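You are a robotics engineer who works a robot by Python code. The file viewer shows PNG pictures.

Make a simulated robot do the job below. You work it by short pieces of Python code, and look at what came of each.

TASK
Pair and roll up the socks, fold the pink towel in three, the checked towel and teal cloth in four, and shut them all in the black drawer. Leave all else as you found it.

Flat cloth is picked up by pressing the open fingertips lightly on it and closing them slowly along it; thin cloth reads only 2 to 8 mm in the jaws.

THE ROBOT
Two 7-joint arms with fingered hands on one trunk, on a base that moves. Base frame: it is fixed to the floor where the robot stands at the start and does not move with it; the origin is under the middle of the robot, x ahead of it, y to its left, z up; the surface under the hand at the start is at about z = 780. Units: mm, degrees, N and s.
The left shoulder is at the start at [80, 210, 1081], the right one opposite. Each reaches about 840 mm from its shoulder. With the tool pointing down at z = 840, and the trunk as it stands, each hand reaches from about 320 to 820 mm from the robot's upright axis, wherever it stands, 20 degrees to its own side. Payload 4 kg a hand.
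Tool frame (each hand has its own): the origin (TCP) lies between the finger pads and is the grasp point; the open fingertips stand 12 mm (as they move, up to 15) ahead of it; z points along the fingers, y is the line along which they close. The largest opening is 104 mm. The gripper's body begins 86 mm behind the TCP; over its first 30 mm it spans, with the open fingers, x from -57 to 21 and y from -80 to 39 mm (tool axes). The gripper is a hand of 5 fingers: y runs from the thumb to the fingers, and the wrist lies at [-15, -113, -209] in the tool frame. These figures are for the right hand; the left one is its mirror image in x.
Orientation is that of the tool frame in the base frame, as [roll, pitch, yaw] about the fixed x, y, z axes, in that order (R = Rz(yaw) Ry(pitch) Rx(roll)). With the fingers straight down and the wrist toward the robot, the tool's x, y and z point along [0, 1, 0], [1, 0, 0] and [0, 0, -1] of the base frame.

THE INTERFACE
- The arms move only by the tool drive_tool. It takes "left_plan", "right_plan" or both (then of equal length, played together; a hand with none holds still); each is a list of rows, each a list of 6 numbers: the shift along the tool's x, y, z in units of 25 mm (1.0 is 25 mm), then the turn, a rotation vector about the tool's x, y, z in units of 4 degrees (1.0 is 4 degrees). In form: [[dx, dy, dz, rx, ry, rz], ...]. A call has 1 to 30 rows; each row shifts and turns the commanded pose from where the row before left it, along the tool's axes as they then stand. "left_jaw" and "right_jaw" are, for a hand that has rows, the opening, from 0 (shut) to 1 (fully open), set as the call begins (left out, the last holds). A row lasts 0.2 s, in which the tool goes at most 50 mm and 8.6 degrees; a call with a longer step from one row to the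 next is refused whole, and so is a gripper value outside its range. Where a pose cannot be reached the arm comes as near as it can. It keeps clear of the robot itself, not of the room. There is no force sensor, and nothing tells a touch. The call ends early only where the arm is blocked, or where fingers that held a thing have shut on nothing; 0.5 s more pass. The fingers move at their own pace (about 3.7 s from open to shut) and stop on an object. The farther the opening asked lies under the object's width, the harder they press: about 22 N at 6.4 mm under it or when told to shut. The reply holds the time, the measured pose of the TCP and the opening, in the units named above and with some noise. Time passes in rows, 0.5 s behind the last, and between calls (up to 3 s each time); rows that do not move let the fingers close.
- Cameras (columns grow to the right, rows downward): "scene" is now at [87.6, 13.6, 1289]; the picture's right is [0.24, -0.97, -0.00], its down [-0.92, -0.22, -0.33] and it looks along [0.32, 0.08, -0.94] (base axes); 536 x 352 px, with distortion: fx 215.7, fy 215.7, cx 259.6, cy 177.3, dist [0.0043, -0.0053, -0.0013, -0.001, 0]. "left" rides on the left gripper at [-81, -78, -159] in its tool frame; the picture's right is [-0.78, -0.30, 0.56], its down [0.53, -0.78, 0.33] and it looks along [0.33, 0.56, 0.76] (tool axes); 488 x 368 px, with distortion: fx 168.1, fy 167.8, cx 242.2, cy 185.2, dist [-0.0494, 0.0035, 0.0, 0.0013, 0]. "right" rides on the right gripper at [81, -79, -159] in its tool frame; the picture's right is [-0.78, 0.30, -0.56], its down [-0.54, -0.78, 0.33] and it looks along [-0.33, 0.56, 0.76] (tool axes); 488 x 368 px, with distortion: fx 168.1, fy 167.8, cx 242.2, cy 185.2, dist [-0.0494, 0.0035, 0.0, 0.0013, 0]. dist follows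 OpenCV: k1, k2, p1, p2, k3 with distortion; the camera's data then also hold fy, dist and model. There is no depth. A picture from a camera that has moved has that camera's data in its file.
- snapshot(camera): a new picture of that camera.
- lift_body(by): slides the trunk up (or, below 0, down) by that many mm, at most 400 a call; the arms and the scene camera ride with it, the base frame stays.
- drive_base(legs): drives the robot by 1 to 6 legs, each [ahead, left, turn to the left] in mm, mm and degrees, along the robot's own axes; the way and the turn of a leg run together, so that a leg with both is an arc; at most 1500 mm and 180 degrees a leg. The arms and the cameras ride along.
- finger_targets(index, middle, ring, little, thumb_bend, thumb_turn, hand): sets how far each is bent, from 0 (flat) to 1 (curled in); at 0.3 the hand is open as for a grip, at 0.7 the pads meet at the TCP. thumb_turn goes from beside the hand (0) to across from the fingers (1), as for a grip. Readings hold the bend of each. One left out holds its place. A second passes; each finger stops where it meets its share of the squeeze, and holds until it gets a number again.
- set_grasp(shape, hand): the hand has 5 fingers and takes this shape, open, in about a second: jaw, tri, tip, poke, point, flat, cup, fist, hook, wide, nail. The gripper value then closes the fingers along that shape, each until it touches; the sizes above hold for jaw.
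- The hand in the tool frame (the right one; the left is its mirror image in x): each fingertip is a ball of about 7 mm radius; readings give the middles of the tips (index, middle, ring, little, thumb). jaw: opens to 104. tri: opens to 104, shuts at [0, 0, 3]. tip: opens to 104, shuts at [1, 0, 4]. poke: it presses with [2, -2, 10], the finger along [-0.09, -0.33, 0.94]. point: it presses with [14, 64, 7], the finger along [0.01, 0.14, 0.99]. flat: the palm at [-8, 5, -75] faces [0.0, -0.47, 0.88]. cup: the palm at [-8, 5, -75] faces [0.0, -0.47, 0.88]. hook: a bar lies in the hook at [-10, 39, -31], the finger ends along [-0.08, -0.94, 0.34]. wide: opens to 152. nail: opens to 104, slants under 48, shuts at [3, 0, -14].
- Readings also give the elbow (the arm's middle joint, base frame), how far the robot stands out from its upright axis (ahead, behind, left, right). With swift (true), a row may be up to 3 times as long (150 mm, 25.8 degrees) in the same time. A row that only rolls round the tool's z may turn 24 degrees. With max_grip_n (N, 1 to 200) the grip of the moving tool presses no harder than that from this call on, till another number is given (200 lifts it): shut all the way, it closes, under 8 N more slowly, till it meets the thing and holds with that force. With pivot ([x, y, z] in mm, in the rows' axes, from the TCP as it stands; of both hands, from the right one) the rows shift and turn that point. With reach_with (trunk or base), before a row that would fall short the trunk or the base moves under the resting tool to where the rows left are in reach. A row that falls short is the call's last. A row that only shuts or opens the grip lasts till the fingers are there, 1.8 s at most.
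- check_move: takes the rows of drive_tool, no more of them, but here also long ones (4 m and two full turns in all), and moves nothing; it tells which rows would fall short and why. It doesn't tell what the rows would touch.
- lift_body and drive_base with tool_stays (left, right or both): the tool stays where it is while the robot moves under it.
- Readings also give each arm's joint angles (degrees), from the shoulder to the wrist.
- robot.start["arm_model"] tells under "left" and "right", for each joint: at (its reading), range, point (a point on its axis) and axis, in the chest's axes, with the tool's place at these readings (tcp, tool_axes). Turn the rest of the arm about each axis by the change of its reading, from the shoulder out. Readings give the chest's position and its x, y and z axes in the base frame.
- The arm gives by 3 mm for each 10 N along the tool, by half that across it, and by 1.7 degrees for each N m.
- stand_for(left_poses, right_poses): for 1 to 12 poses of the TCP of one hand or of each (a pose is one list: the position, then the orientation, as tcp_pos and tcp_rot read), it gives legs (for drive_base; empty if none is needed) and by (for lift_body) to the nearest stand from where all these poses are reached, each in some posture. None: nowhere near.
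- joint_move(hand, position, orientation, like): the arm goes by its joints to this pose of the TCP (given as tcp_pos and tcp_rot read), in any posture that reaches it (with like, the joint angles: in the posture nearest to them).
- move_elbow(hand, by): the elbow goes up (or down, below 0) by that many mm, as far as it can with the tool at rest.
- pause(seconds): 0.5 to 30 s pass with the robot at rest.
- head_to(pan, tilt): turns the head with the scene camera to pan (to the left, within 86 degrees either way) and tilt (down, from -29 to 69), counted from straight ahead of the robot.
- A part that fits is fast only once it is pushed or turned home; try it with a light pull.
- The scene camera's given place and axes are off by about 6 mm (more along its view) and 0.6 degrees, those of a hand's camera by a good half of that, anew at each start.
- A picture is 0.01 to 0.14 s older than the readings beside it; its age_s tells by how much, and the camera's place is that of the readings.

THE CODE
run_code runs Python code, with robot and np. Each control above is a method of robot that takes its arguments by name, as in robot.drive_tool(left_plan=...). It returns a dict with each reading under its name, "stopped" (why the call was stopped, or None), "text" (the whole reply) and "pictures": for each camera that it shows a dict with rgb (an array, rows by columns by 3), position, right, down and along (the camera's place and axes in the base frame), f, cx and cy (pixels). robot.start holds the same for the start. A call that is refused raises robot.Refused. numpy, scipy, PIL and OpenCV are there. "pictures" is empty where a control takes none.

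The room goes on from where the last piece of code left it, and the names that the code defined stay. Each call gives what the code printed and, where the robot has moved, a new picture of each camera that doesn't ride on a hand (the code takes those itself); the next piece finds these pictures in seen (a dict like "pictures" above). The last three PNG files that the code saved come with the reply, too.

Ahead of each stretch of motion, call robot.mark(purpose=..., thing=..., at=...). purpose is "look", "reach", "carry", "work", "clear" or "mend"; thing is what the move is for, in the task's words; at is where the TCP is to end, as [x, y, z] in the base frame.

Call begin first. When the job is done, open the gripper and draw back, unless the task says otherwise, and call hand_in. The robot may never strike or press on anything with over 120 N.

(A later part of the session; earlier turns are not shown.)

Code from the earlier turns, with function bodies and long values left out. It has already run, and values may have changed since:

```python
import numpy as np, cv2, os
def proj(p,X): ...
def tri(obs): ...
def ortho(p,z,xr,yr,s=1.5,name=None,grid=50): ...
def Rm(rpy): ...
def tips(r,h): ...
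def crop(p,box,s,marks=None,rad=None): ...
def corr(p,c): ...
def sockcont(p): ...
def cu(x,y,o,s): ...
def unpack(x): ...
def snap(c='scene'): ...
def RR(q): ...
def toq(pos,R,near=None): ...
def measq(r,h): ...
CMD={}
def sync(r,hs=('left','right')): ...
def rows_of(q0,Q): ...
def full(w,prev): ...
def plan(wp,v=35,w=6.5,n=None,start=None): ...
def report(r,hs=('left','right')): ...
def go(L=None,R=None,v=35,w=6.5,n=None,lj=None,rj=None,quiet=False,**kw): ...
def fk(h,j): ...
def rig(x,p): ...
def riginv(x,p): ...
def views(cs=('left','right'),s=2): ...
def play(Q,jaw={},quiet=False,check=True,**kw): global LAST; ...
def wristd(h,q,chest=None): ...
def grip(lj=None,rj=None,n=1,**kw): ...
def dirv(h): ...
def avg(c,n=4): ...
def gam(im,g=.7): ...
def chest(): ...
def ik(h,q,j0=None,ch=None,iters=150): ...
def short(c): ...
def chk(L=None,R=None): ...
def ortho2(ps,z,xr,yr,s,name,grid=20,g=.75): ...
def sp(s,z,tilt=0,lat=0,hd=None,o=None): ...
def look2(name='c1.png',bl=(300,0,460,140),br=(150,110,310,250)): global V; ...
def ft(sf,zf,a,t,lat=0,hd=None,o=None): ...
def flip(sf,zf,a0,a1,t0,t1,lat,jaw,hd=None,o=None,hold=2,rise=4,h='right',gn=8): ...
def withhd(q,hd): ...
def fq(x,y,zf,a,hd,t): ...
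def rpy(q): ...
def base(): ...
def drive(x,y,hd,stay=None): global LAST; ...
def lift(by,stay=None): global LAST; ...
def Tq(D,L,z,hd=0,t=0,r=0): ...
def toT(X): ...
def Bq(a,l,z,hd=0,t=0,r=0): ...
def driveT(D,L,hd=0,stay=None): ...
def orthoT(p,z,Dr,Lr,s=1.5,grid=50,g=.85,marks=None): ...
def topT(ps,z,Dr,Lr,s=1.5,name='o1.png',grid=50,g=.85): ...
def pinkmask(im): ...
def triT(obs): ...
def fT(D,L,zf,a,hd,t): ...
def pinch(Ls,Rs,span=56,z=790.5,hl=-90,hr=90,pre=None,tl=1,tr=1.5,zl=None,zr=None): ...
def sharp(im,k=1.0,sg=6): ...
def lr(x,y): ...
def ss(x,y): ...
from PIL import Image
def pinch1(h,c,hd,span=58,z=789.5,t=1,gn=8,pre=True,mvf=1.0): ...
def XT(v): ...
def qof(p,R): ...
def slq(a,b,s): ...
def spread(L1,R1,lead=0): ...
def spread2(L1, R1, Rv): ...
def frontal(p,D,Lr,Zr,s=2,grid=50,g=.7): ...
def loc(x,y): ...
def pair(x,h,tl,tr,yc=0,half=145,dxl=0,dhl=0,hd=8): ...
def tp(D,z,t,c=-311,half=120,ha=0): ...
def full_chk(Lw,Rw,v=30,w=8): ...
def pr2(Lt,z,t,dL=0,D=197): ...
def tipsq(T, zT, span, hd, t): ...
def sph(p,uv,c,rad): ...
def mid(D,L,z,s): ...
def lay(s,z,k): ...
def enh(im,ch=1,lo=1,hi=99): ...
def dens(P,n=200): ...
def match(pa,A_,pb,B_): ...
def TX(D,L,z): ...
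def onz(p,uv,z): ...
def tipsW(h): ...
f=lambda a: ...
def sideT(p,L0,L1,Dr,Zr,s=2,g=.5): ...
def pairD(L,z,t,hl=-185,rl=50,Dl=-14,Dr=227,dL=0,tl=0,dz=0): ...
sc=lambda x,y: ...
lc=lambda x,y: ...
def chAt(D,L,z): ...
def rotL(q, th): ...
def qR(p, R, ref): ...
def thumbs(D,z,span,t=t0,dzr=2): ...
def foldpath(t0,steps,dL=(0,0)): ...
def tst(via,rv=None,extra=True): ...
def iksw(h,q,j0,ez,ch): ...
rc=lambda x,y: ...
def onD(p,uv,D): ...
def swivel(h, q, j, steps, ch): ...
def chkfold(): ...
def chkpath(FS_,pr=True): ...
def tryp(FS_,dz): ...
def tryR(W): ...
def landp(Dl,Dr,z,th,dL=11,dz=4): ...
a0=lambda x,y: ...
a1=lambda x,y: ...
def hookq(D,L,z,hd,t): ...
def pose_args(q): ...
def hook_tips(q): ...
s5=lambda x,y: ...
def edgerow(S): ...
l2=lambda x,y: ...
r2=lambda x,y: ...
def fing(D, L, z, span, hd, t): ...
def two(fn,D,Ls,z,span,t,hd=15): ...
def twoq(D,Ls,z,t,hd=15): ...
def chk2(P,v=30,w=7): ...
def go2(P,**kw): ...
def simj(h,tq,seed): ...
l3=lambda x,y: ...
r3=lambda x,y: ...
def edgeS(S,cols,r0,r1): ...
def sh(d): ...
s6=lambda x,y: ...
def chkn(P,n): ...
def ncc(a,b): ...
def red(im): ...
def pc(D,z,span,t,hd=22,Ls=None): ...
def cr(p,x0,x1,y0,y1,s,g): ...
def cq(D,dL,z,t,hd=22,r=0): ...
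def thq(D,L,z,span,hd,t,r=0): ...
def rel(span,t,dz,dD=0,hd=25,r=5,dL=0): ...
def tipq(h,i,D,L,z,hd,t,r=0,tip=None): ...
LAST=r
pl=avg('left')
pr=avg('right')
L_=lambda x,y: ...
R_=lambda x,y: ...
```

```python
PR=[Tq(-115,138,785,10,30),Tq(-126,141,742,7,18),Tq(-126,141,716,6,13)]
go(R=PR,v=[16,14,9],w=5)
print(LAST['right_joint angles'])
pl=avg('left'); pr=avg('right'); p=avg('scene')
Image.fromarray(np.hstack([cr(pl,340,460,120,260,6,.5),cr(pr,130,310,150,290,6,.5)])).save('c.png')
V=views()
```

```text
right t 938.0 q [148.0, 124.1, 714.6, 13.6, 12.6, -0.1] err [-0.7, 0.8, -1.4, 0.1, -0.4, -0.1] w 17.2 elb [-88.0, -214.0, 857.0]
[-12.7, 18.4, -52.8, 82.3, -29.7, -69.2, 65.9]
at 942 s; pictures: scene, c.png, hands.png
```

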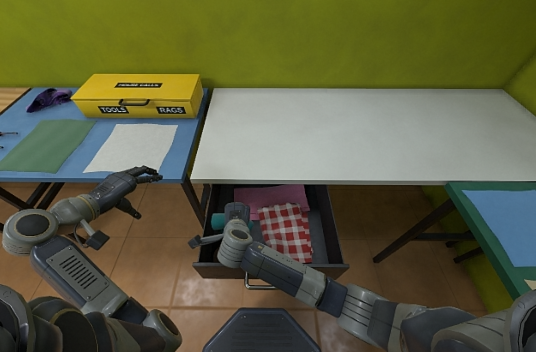

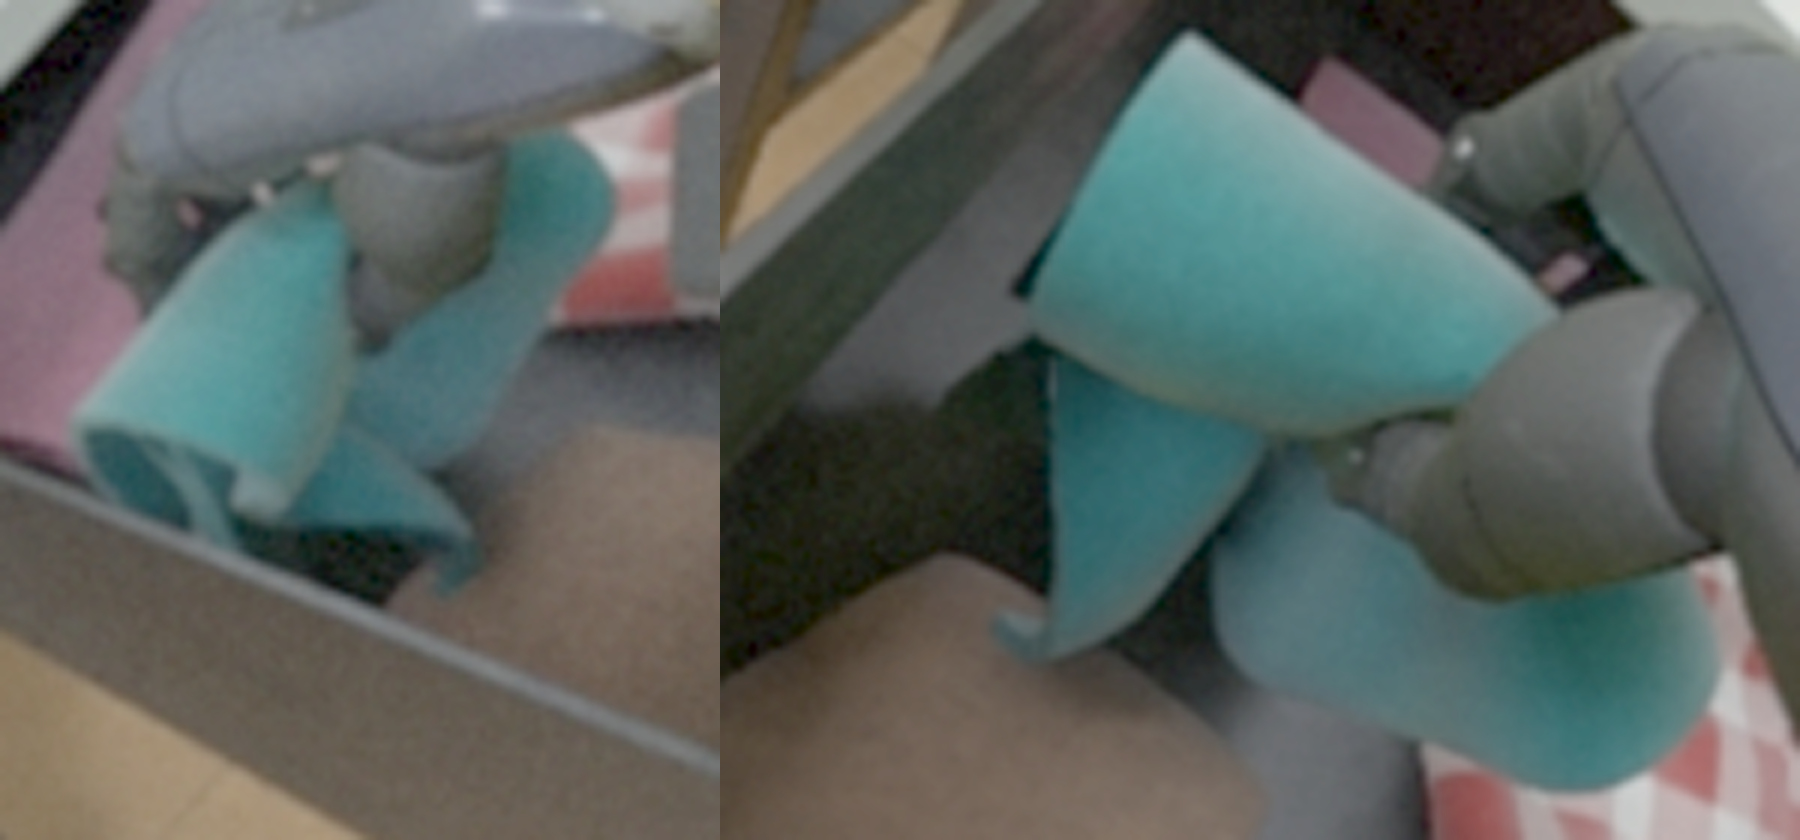

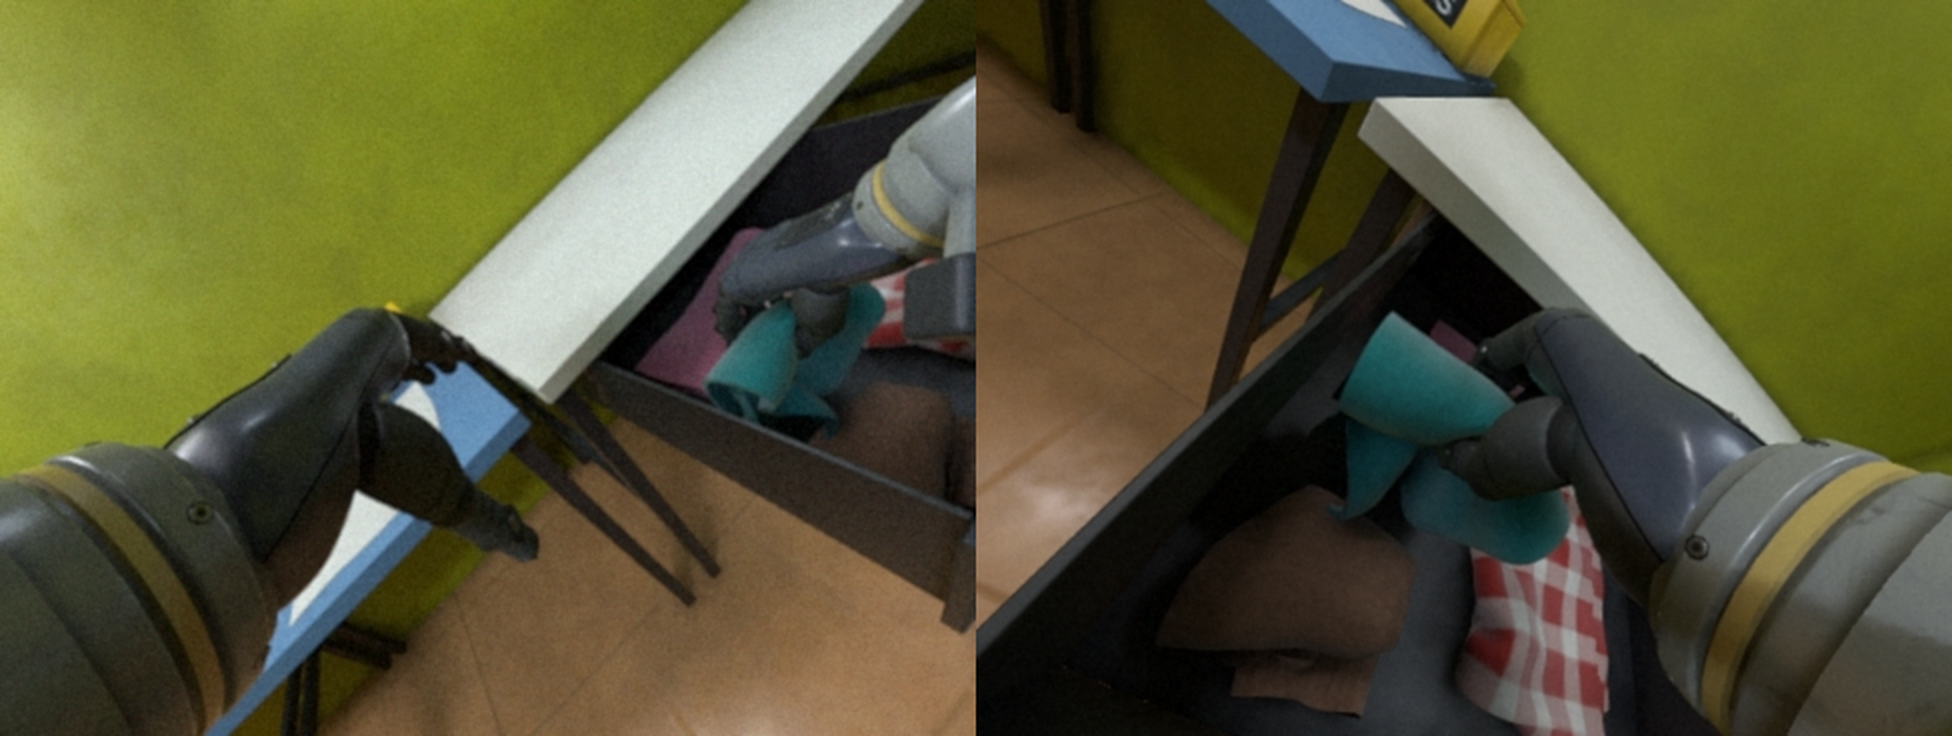

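```python
PR=[Tq(-108,141,703,5,11),Tq(-82,141,683,4,9),Tq(-58,141,663,3,8),Tq(-44,141,651,3,7)]
go(R=PR,v=[9,10,10,8],w=5)
print(LAST['right_joint angles'])
pl=avg('left'); pr=avg('right'); p=avg('scene')
Image.fromarray(np.hstack([cr(pl,310,440,120,270,6,.5),cr(pr,120,310,150,300,6,.5)])).save('c.png')
V=views()
```

```text
right t 944.4 q [229.5, 133.8, 649.1, 10.8, 7.0, -0.3] err [-0.5, -0.3, -1.9, 0.3, -0.0, -0.3] w 15.2 elb [-28.0, -178.0, 886.0]
[-17.5, 32.6, -49.1, 54.7, -17.4, -56.7, 70.0]
at 945 s; pictures: scene, c.png, hands.png
```

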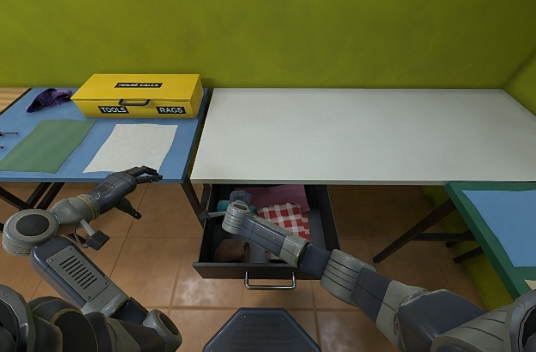

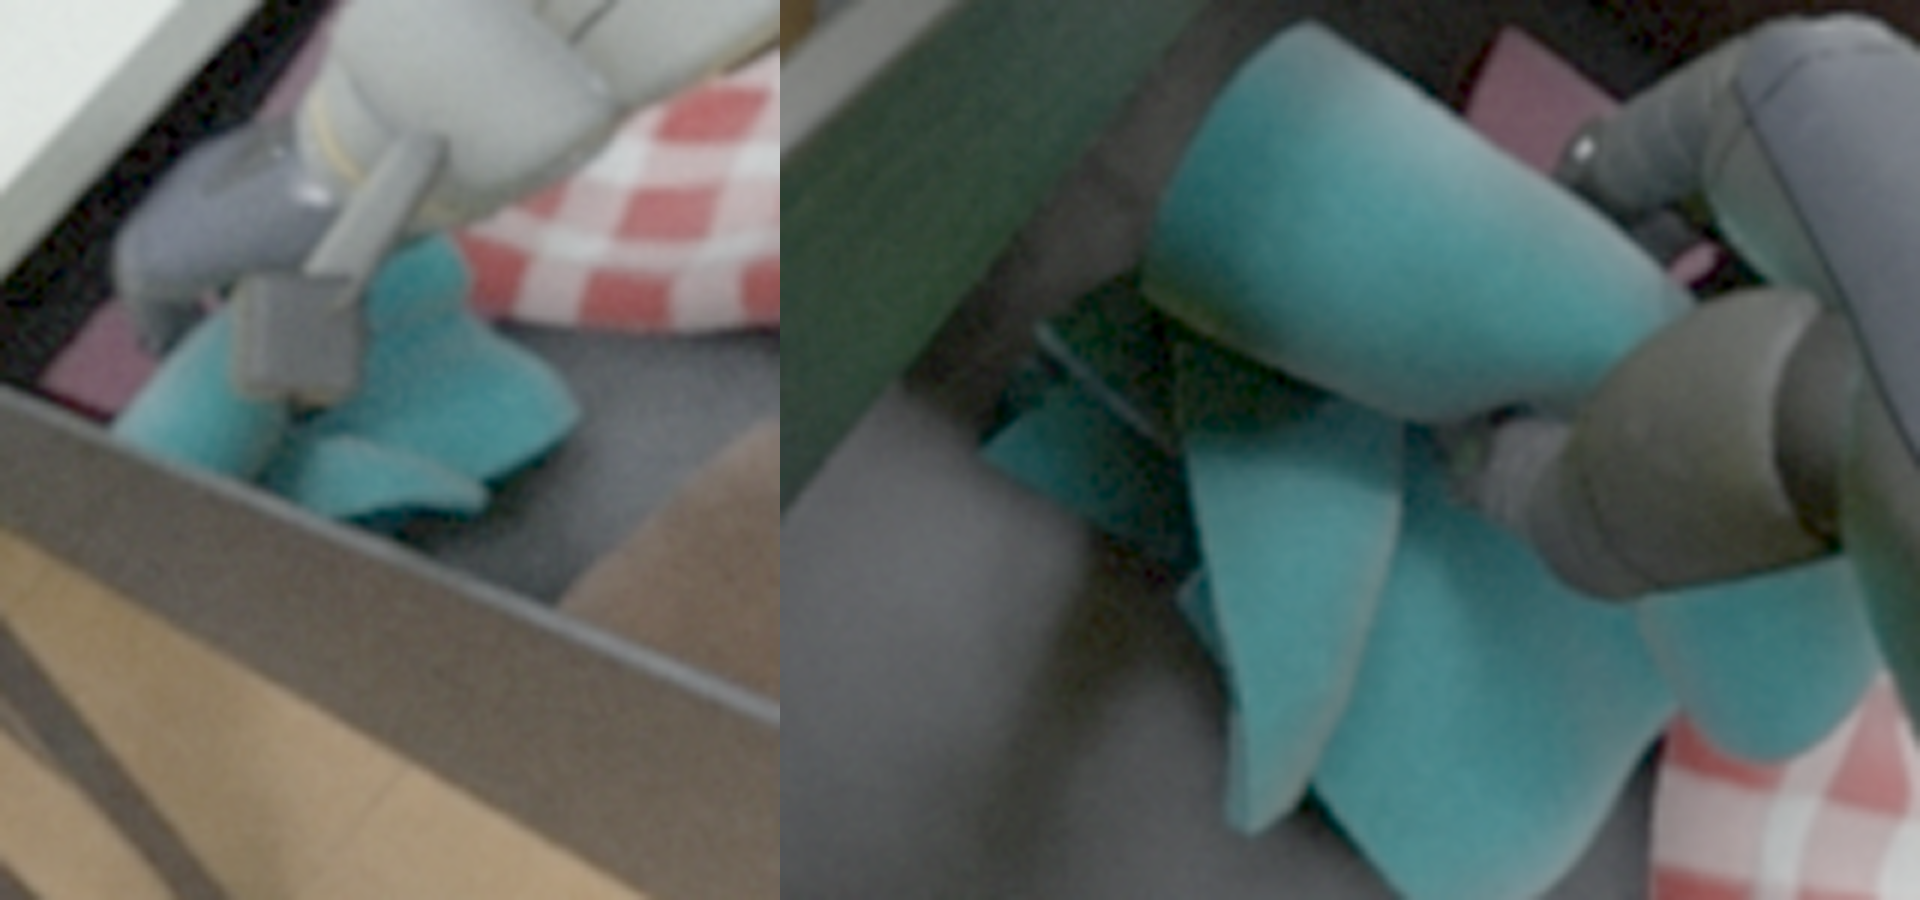

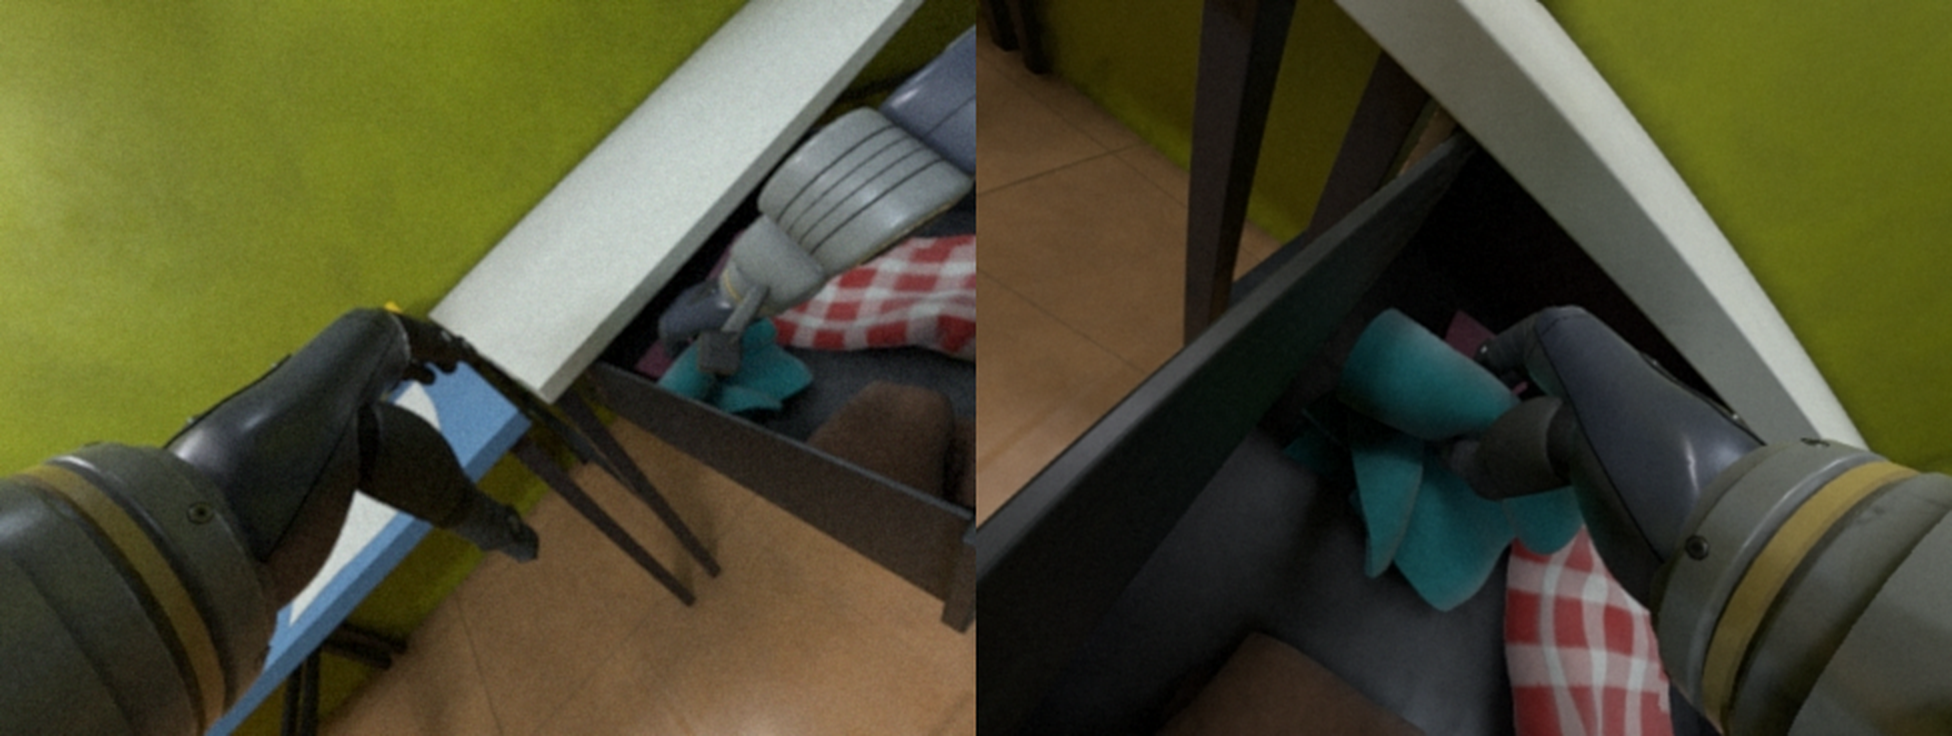

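```python
topT([p,pl,pr],622,(-190,60),(20,240),s=2.8,g=.5)
```

```text
at 945 s; pictures: o1.png
```

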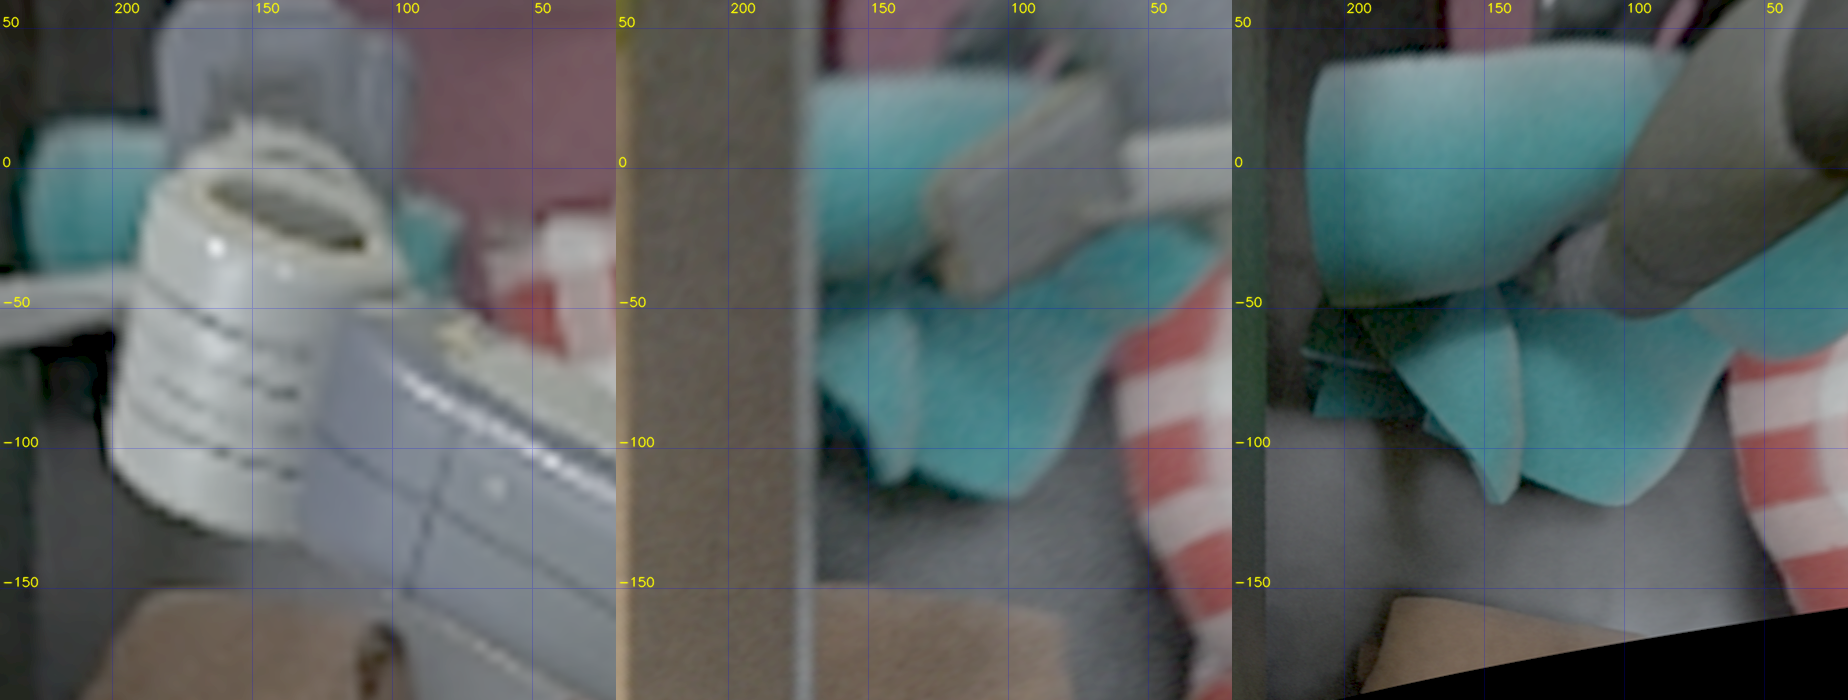

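```python
robot.mark(purpose='clear',thing='teal cloth',at=Tq(-38,141,650,3,12)[:3].tolist())
r=robot.finger_targets(index=0.05,middle=0.05,ring=0.05,little=0.05,hand='right'); LAST=r
go(R=[Tq(-37,141,650,3,12)],n=8)
print(LAST['right_fingertips'],LAST['right_bend'])
pl=avg('left'); pr=avg('right'); p=avg('scene')
Image.fromarray(np.hstack([cr(pl,310,440,120,270,6,.5),cr(pr,120,310,150,300,6,.5)])).save('c.png')
topT([p,pl,pr],622,(-190,60),(20,240),s=2.8,g=.5)
```

```text
right t 948.5 q [235.9, 135.2, 647.9, 10.9, 11.5, -0.4] err [-1.0, 0.2, -2.1, 0.4, -0.5, -0.4] w 62.4 elb [-32.0, -179.0, 883.0]
[[8.4, 76.7, -7.1], [-10.9, 88.3, -3.8], [-30.5, 79.9, -9.1], [-49.7, 69.0, -30.0], [1.5, 1.3, -0.9]] [0.16, 0.12, 0.15, 0.12, 0.74, 1.0]
at 949 s; pictures: scene, c.png, o1.png
```

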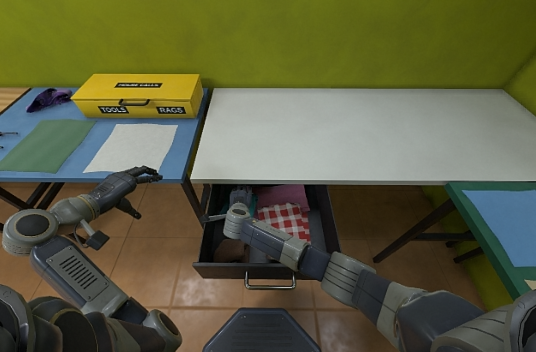

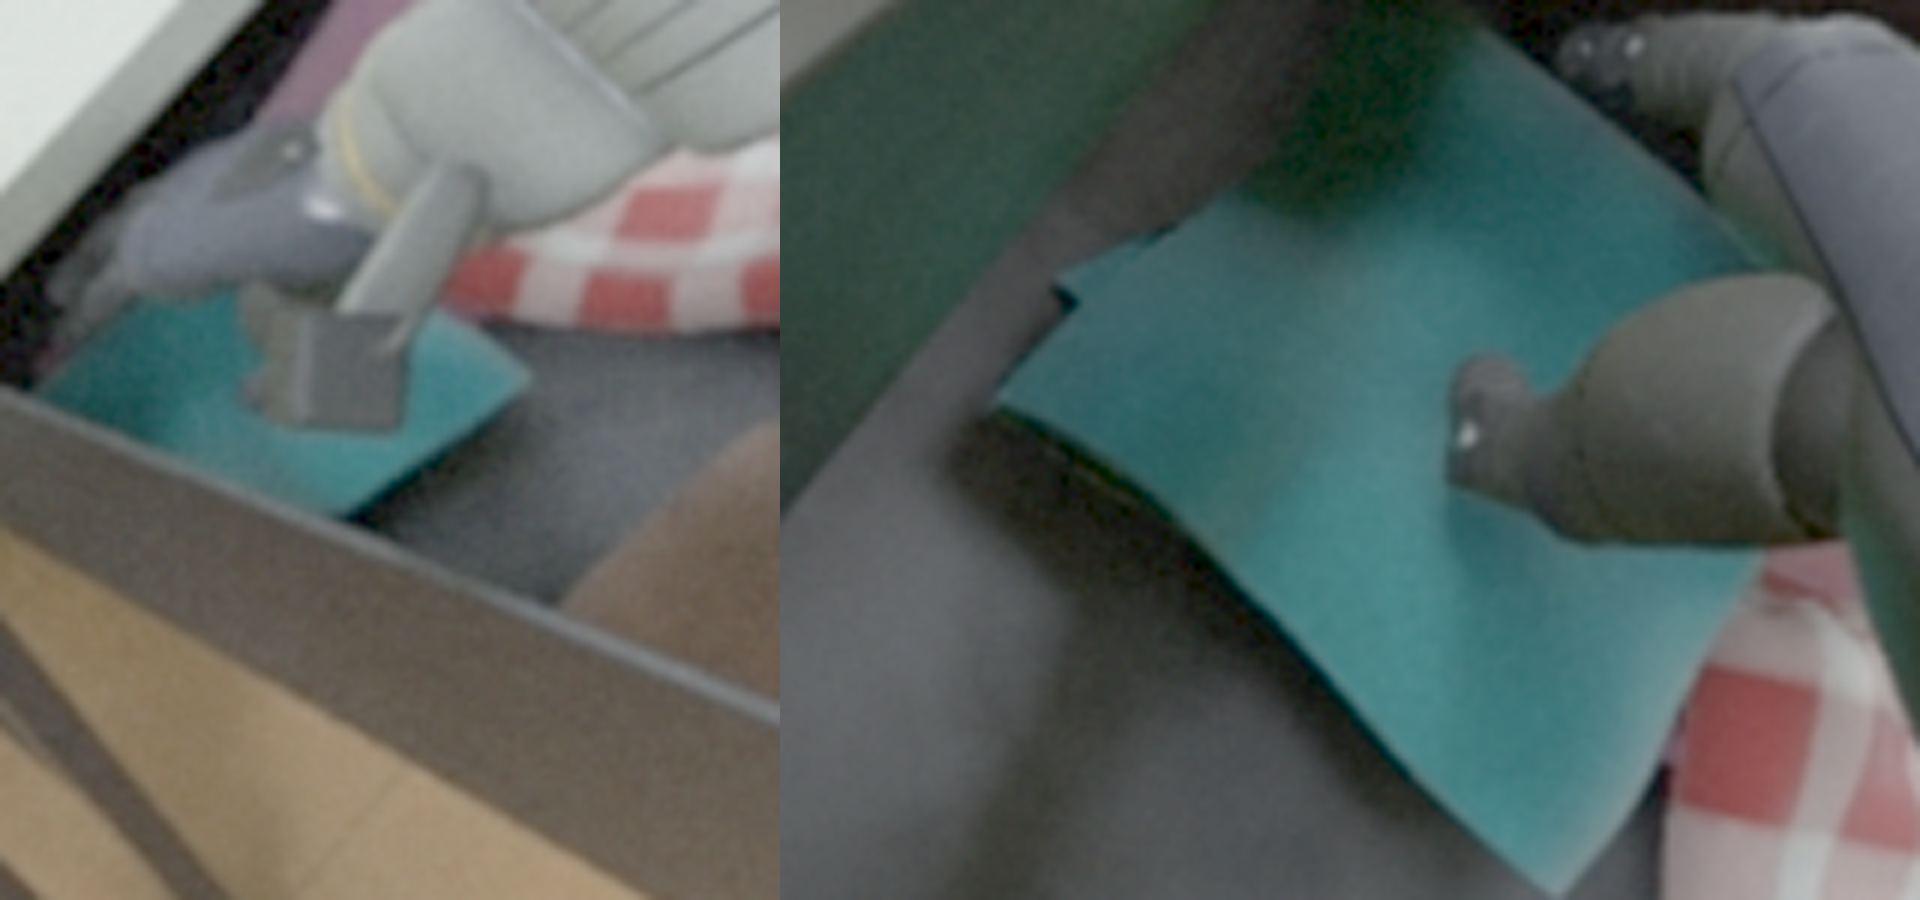

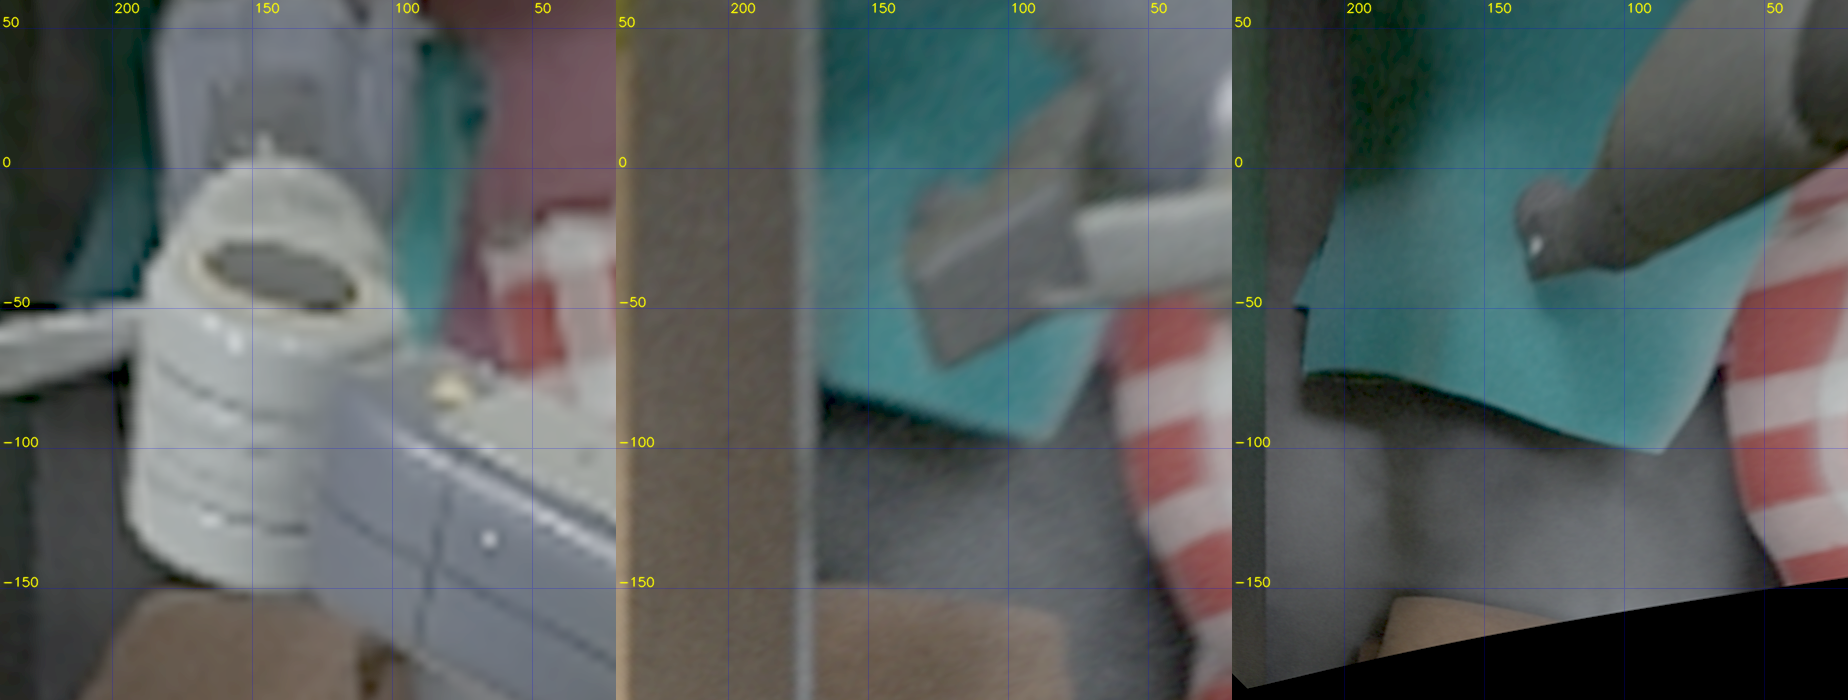

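```python
PR=[Tq(-45,141,672,3,12),Tq(-115,136,705,5,12),Tq(-140,110,790,8,13),Tq(-190,20,835,12,15)]
robot.mark(purpose='clear',thing='teal cloth',at=PR[-1][:3].tolist())
go(R=PR,v=[9,18,26,30],w=6)
print(LAST['right_joint angles'])
pl=avg('left'); pr=avg('right'); p=avg('scene')
topT([p,pr],624,(-280,130),(-190,235),s=2.2,g=.55)
V=views()
```

```text
right t 953.2 q [100.7, -3.7, 834.1, 19.6, 14.9, -0.2] err [-0.3, 1.3, -0.9, 0.1, -0.1, -0.2] w 81.2 elb [-244.0, -243.0, 854.0]
[6.2, -11.5, -45.5, 125.3, -28.2, -68.3, 21.4]
at 953 s; pictures: scene, o1.png, hands.png
```

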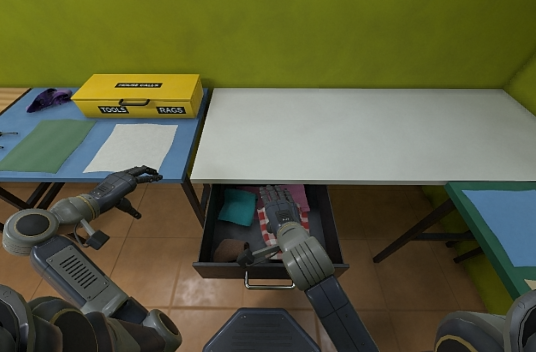

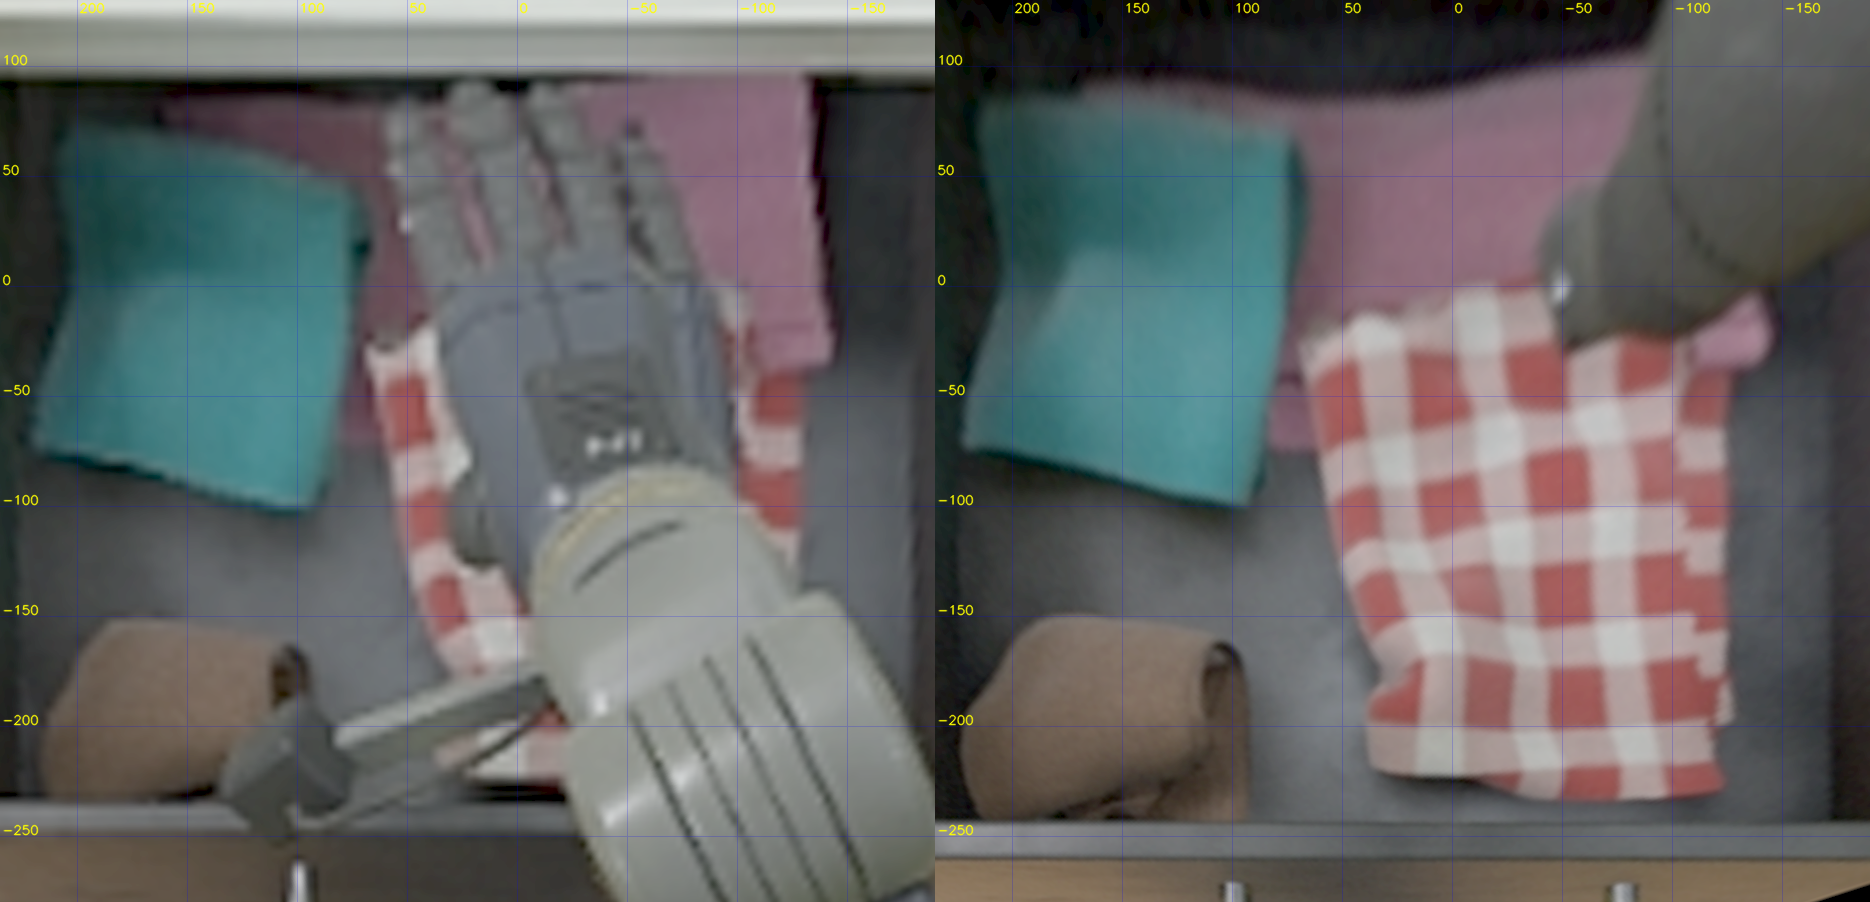

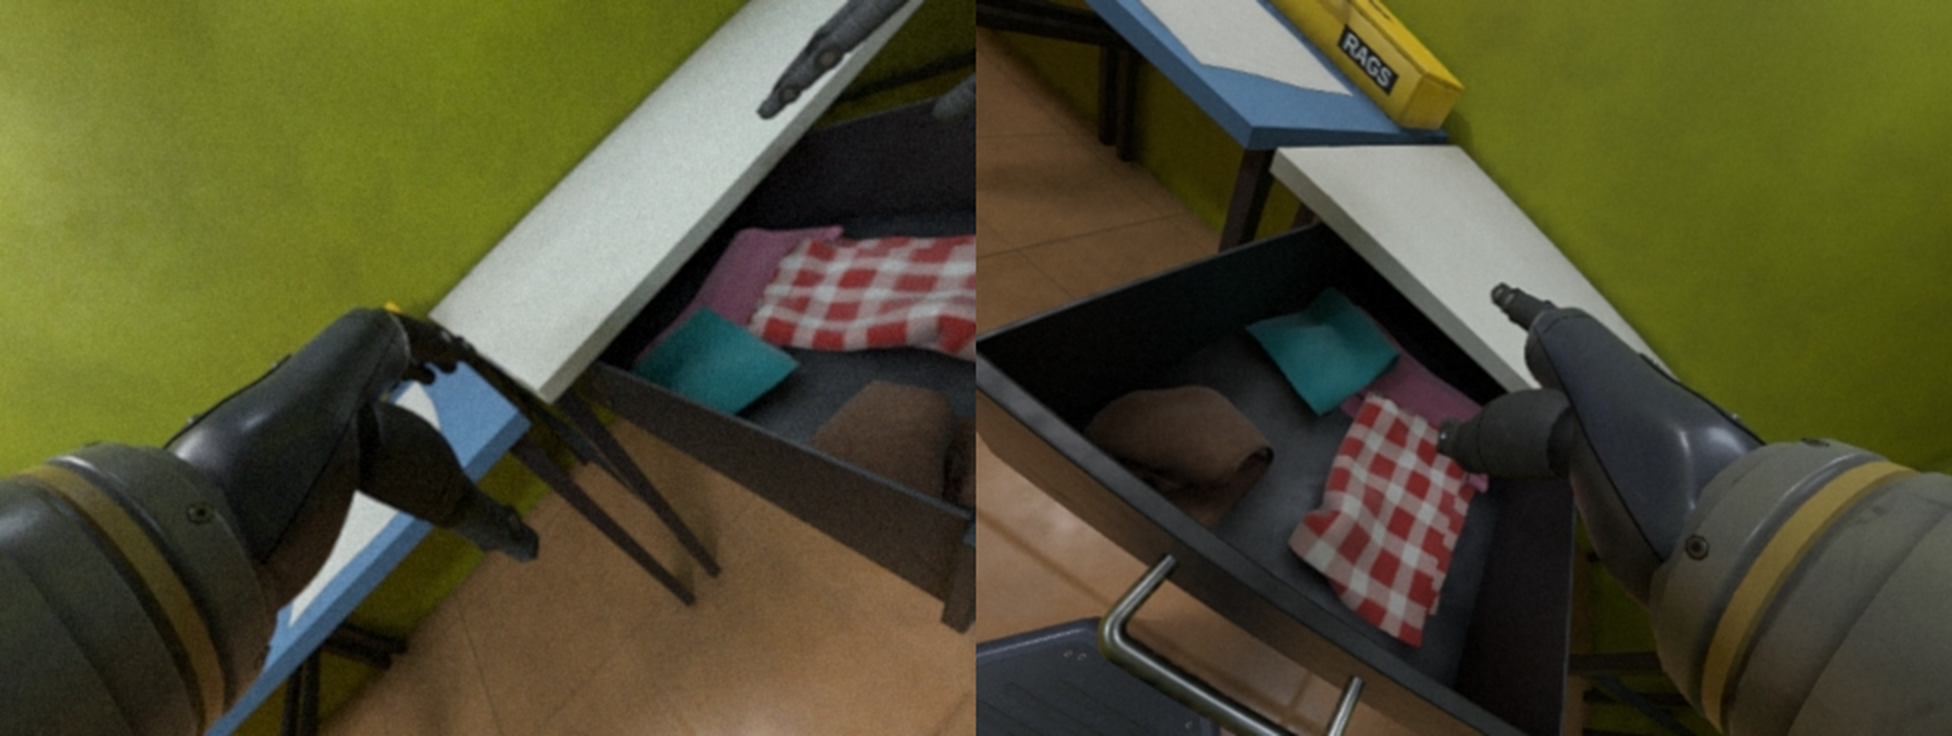

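```python
ims=[robot.snapshot(camera='right')['pictures']['right']['rgb'].astype(float) for _ in range(16)]
A=dict(pr); A['rgb']=np.mean(ims,0).clip(0,255).astype(np.uint8)
Image.fromarray(np.hstack([cr(A,125,225,130,220,9,.45),cr(A,45,155,180,270,9,.45)])).save('c.png')
Image.fromarray(cr(pl,305,410,140,220,11,.45)).save('c2.png')
```

```text
at 953 s; pictures: c.png, c2.png
```

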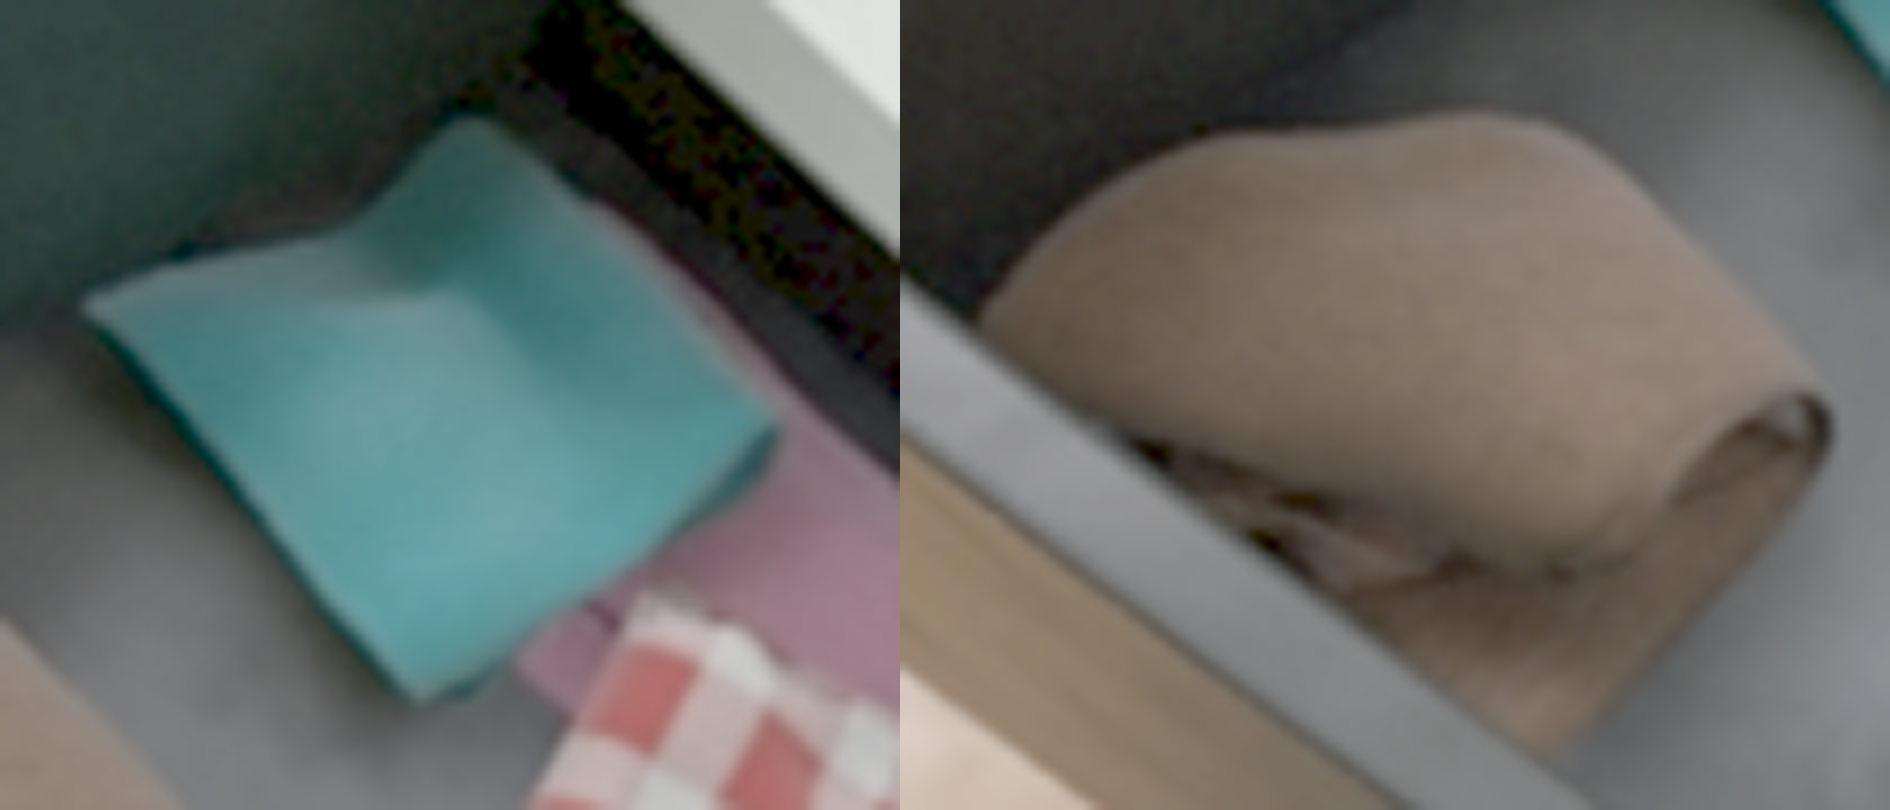

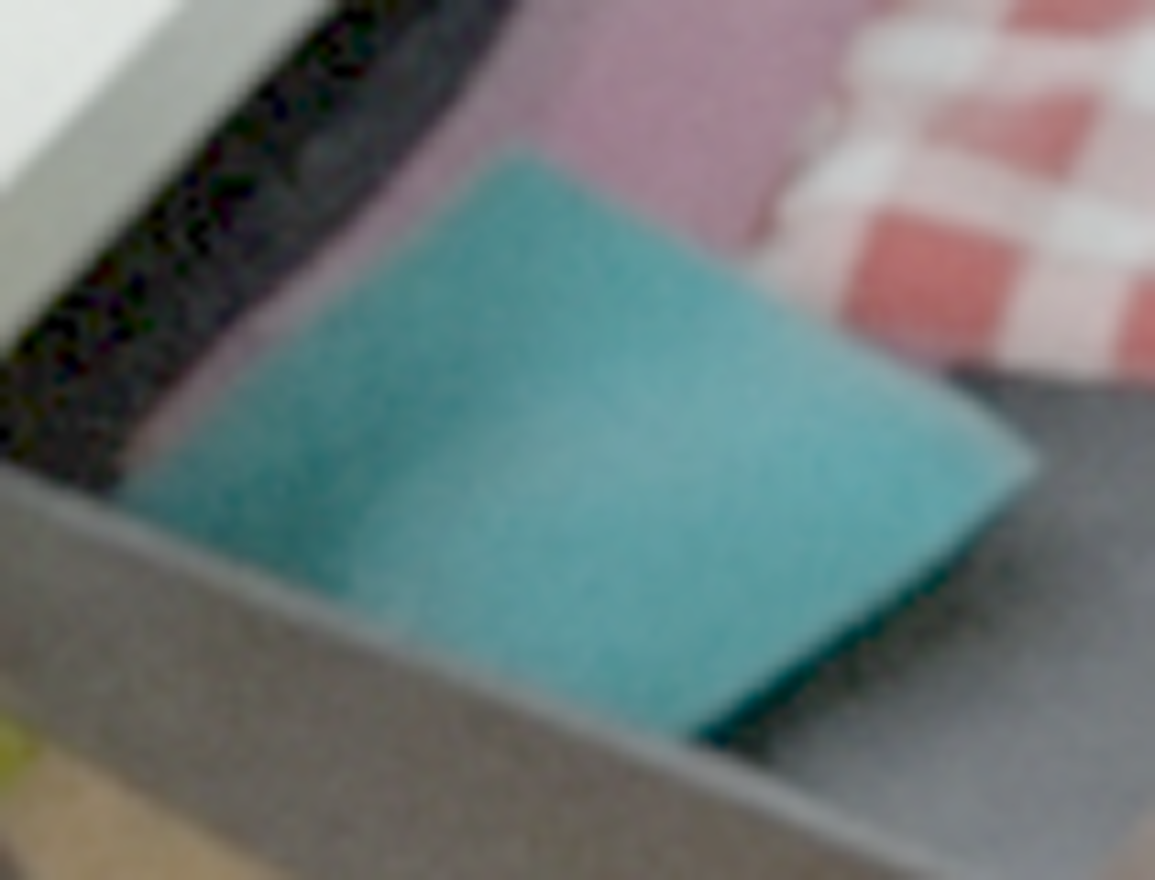

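```python
PA=[Tq(-275,-70,825,8,17),Tq(-328,-128,775,5,18),Tq(-330,-132,690,4,19),Tq(-322,-132,655,3,19)]
PB=[Tq(-300,-132,652,3,19),Tq(-150,-132,650,3,19),Tq(-20,-132,648,3,20)]
Q=plan({'right':PA+PB},34,7); N=len(Q['right']); idx=np.linspace(0,N-1,min(N,30)).round().astype(int)
c=robot.check_move(right_plan=rows_of(CMD['right'],Q['right'][idx])); print(N,c['text'][:600])
j=None; ch=chest()
for q in PA+PB:
    j,e,pts=ik('right',q,j0=j); print(j.round(),round(e,1),np.r_[toT(pts[3]),pts[3][2]].round(),np.r_[toT(pts[5]),pts[5][2]].round())
topT([p,pr],750,(-350,-220),(-230,280),s=1.9,g=.6)
```

```text
19 right hand would fall short: row 19 (row 19: joint 1 at its end (1 is at the shoulder); short by 4.0 mm and 0.0 degrees; another posture of the arm reaches the last pose; with reach_with the robot looks for a place from which the rows are in reach)
right fingertips at the last pose, as now bent (base frame): [[367.0, -107.0, 699.0], [379.0, -127.0, 693.0], [375.0, -149.0, 696.0], [355.0, -173.0, 703.0], [290.0, -132.0, 648.0]]
[  2. -51. -21. 139. -21. -36.   6.] 0.0 [-736. -163.  972.] [-441. -108.  992.]
[-64. -65.  -3. 132. -66. -54.  94.] 1.0 [-614. -416. 1037.] [-498. -156.  939.]
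[-64. -57.  -3. 114. -74. -52. 108.] 0.0 [-605. -400.  999.] [-504. -159.  851.]
[-64. -52.  -2. 106. -75. -51. 112.] 0.0 [-600. -388.  977.] [-496. -156.  816.]
[-64. -50.   2. 105. -71. -47. 109.] 0.0 [-597. -383.  968.] [-474. -156.  813.]
[-69. -31.  33.  96. -39. -30.  72.] 0.1 [-560. -321.  898.] [-324. -156.  811.]
[-46.   4.  47.  76.   6. -22. -11.] 0.1 [-495. -149.  845.] [-197. -156.  806.]
at 953 s; pictures: scene, o1.png
```

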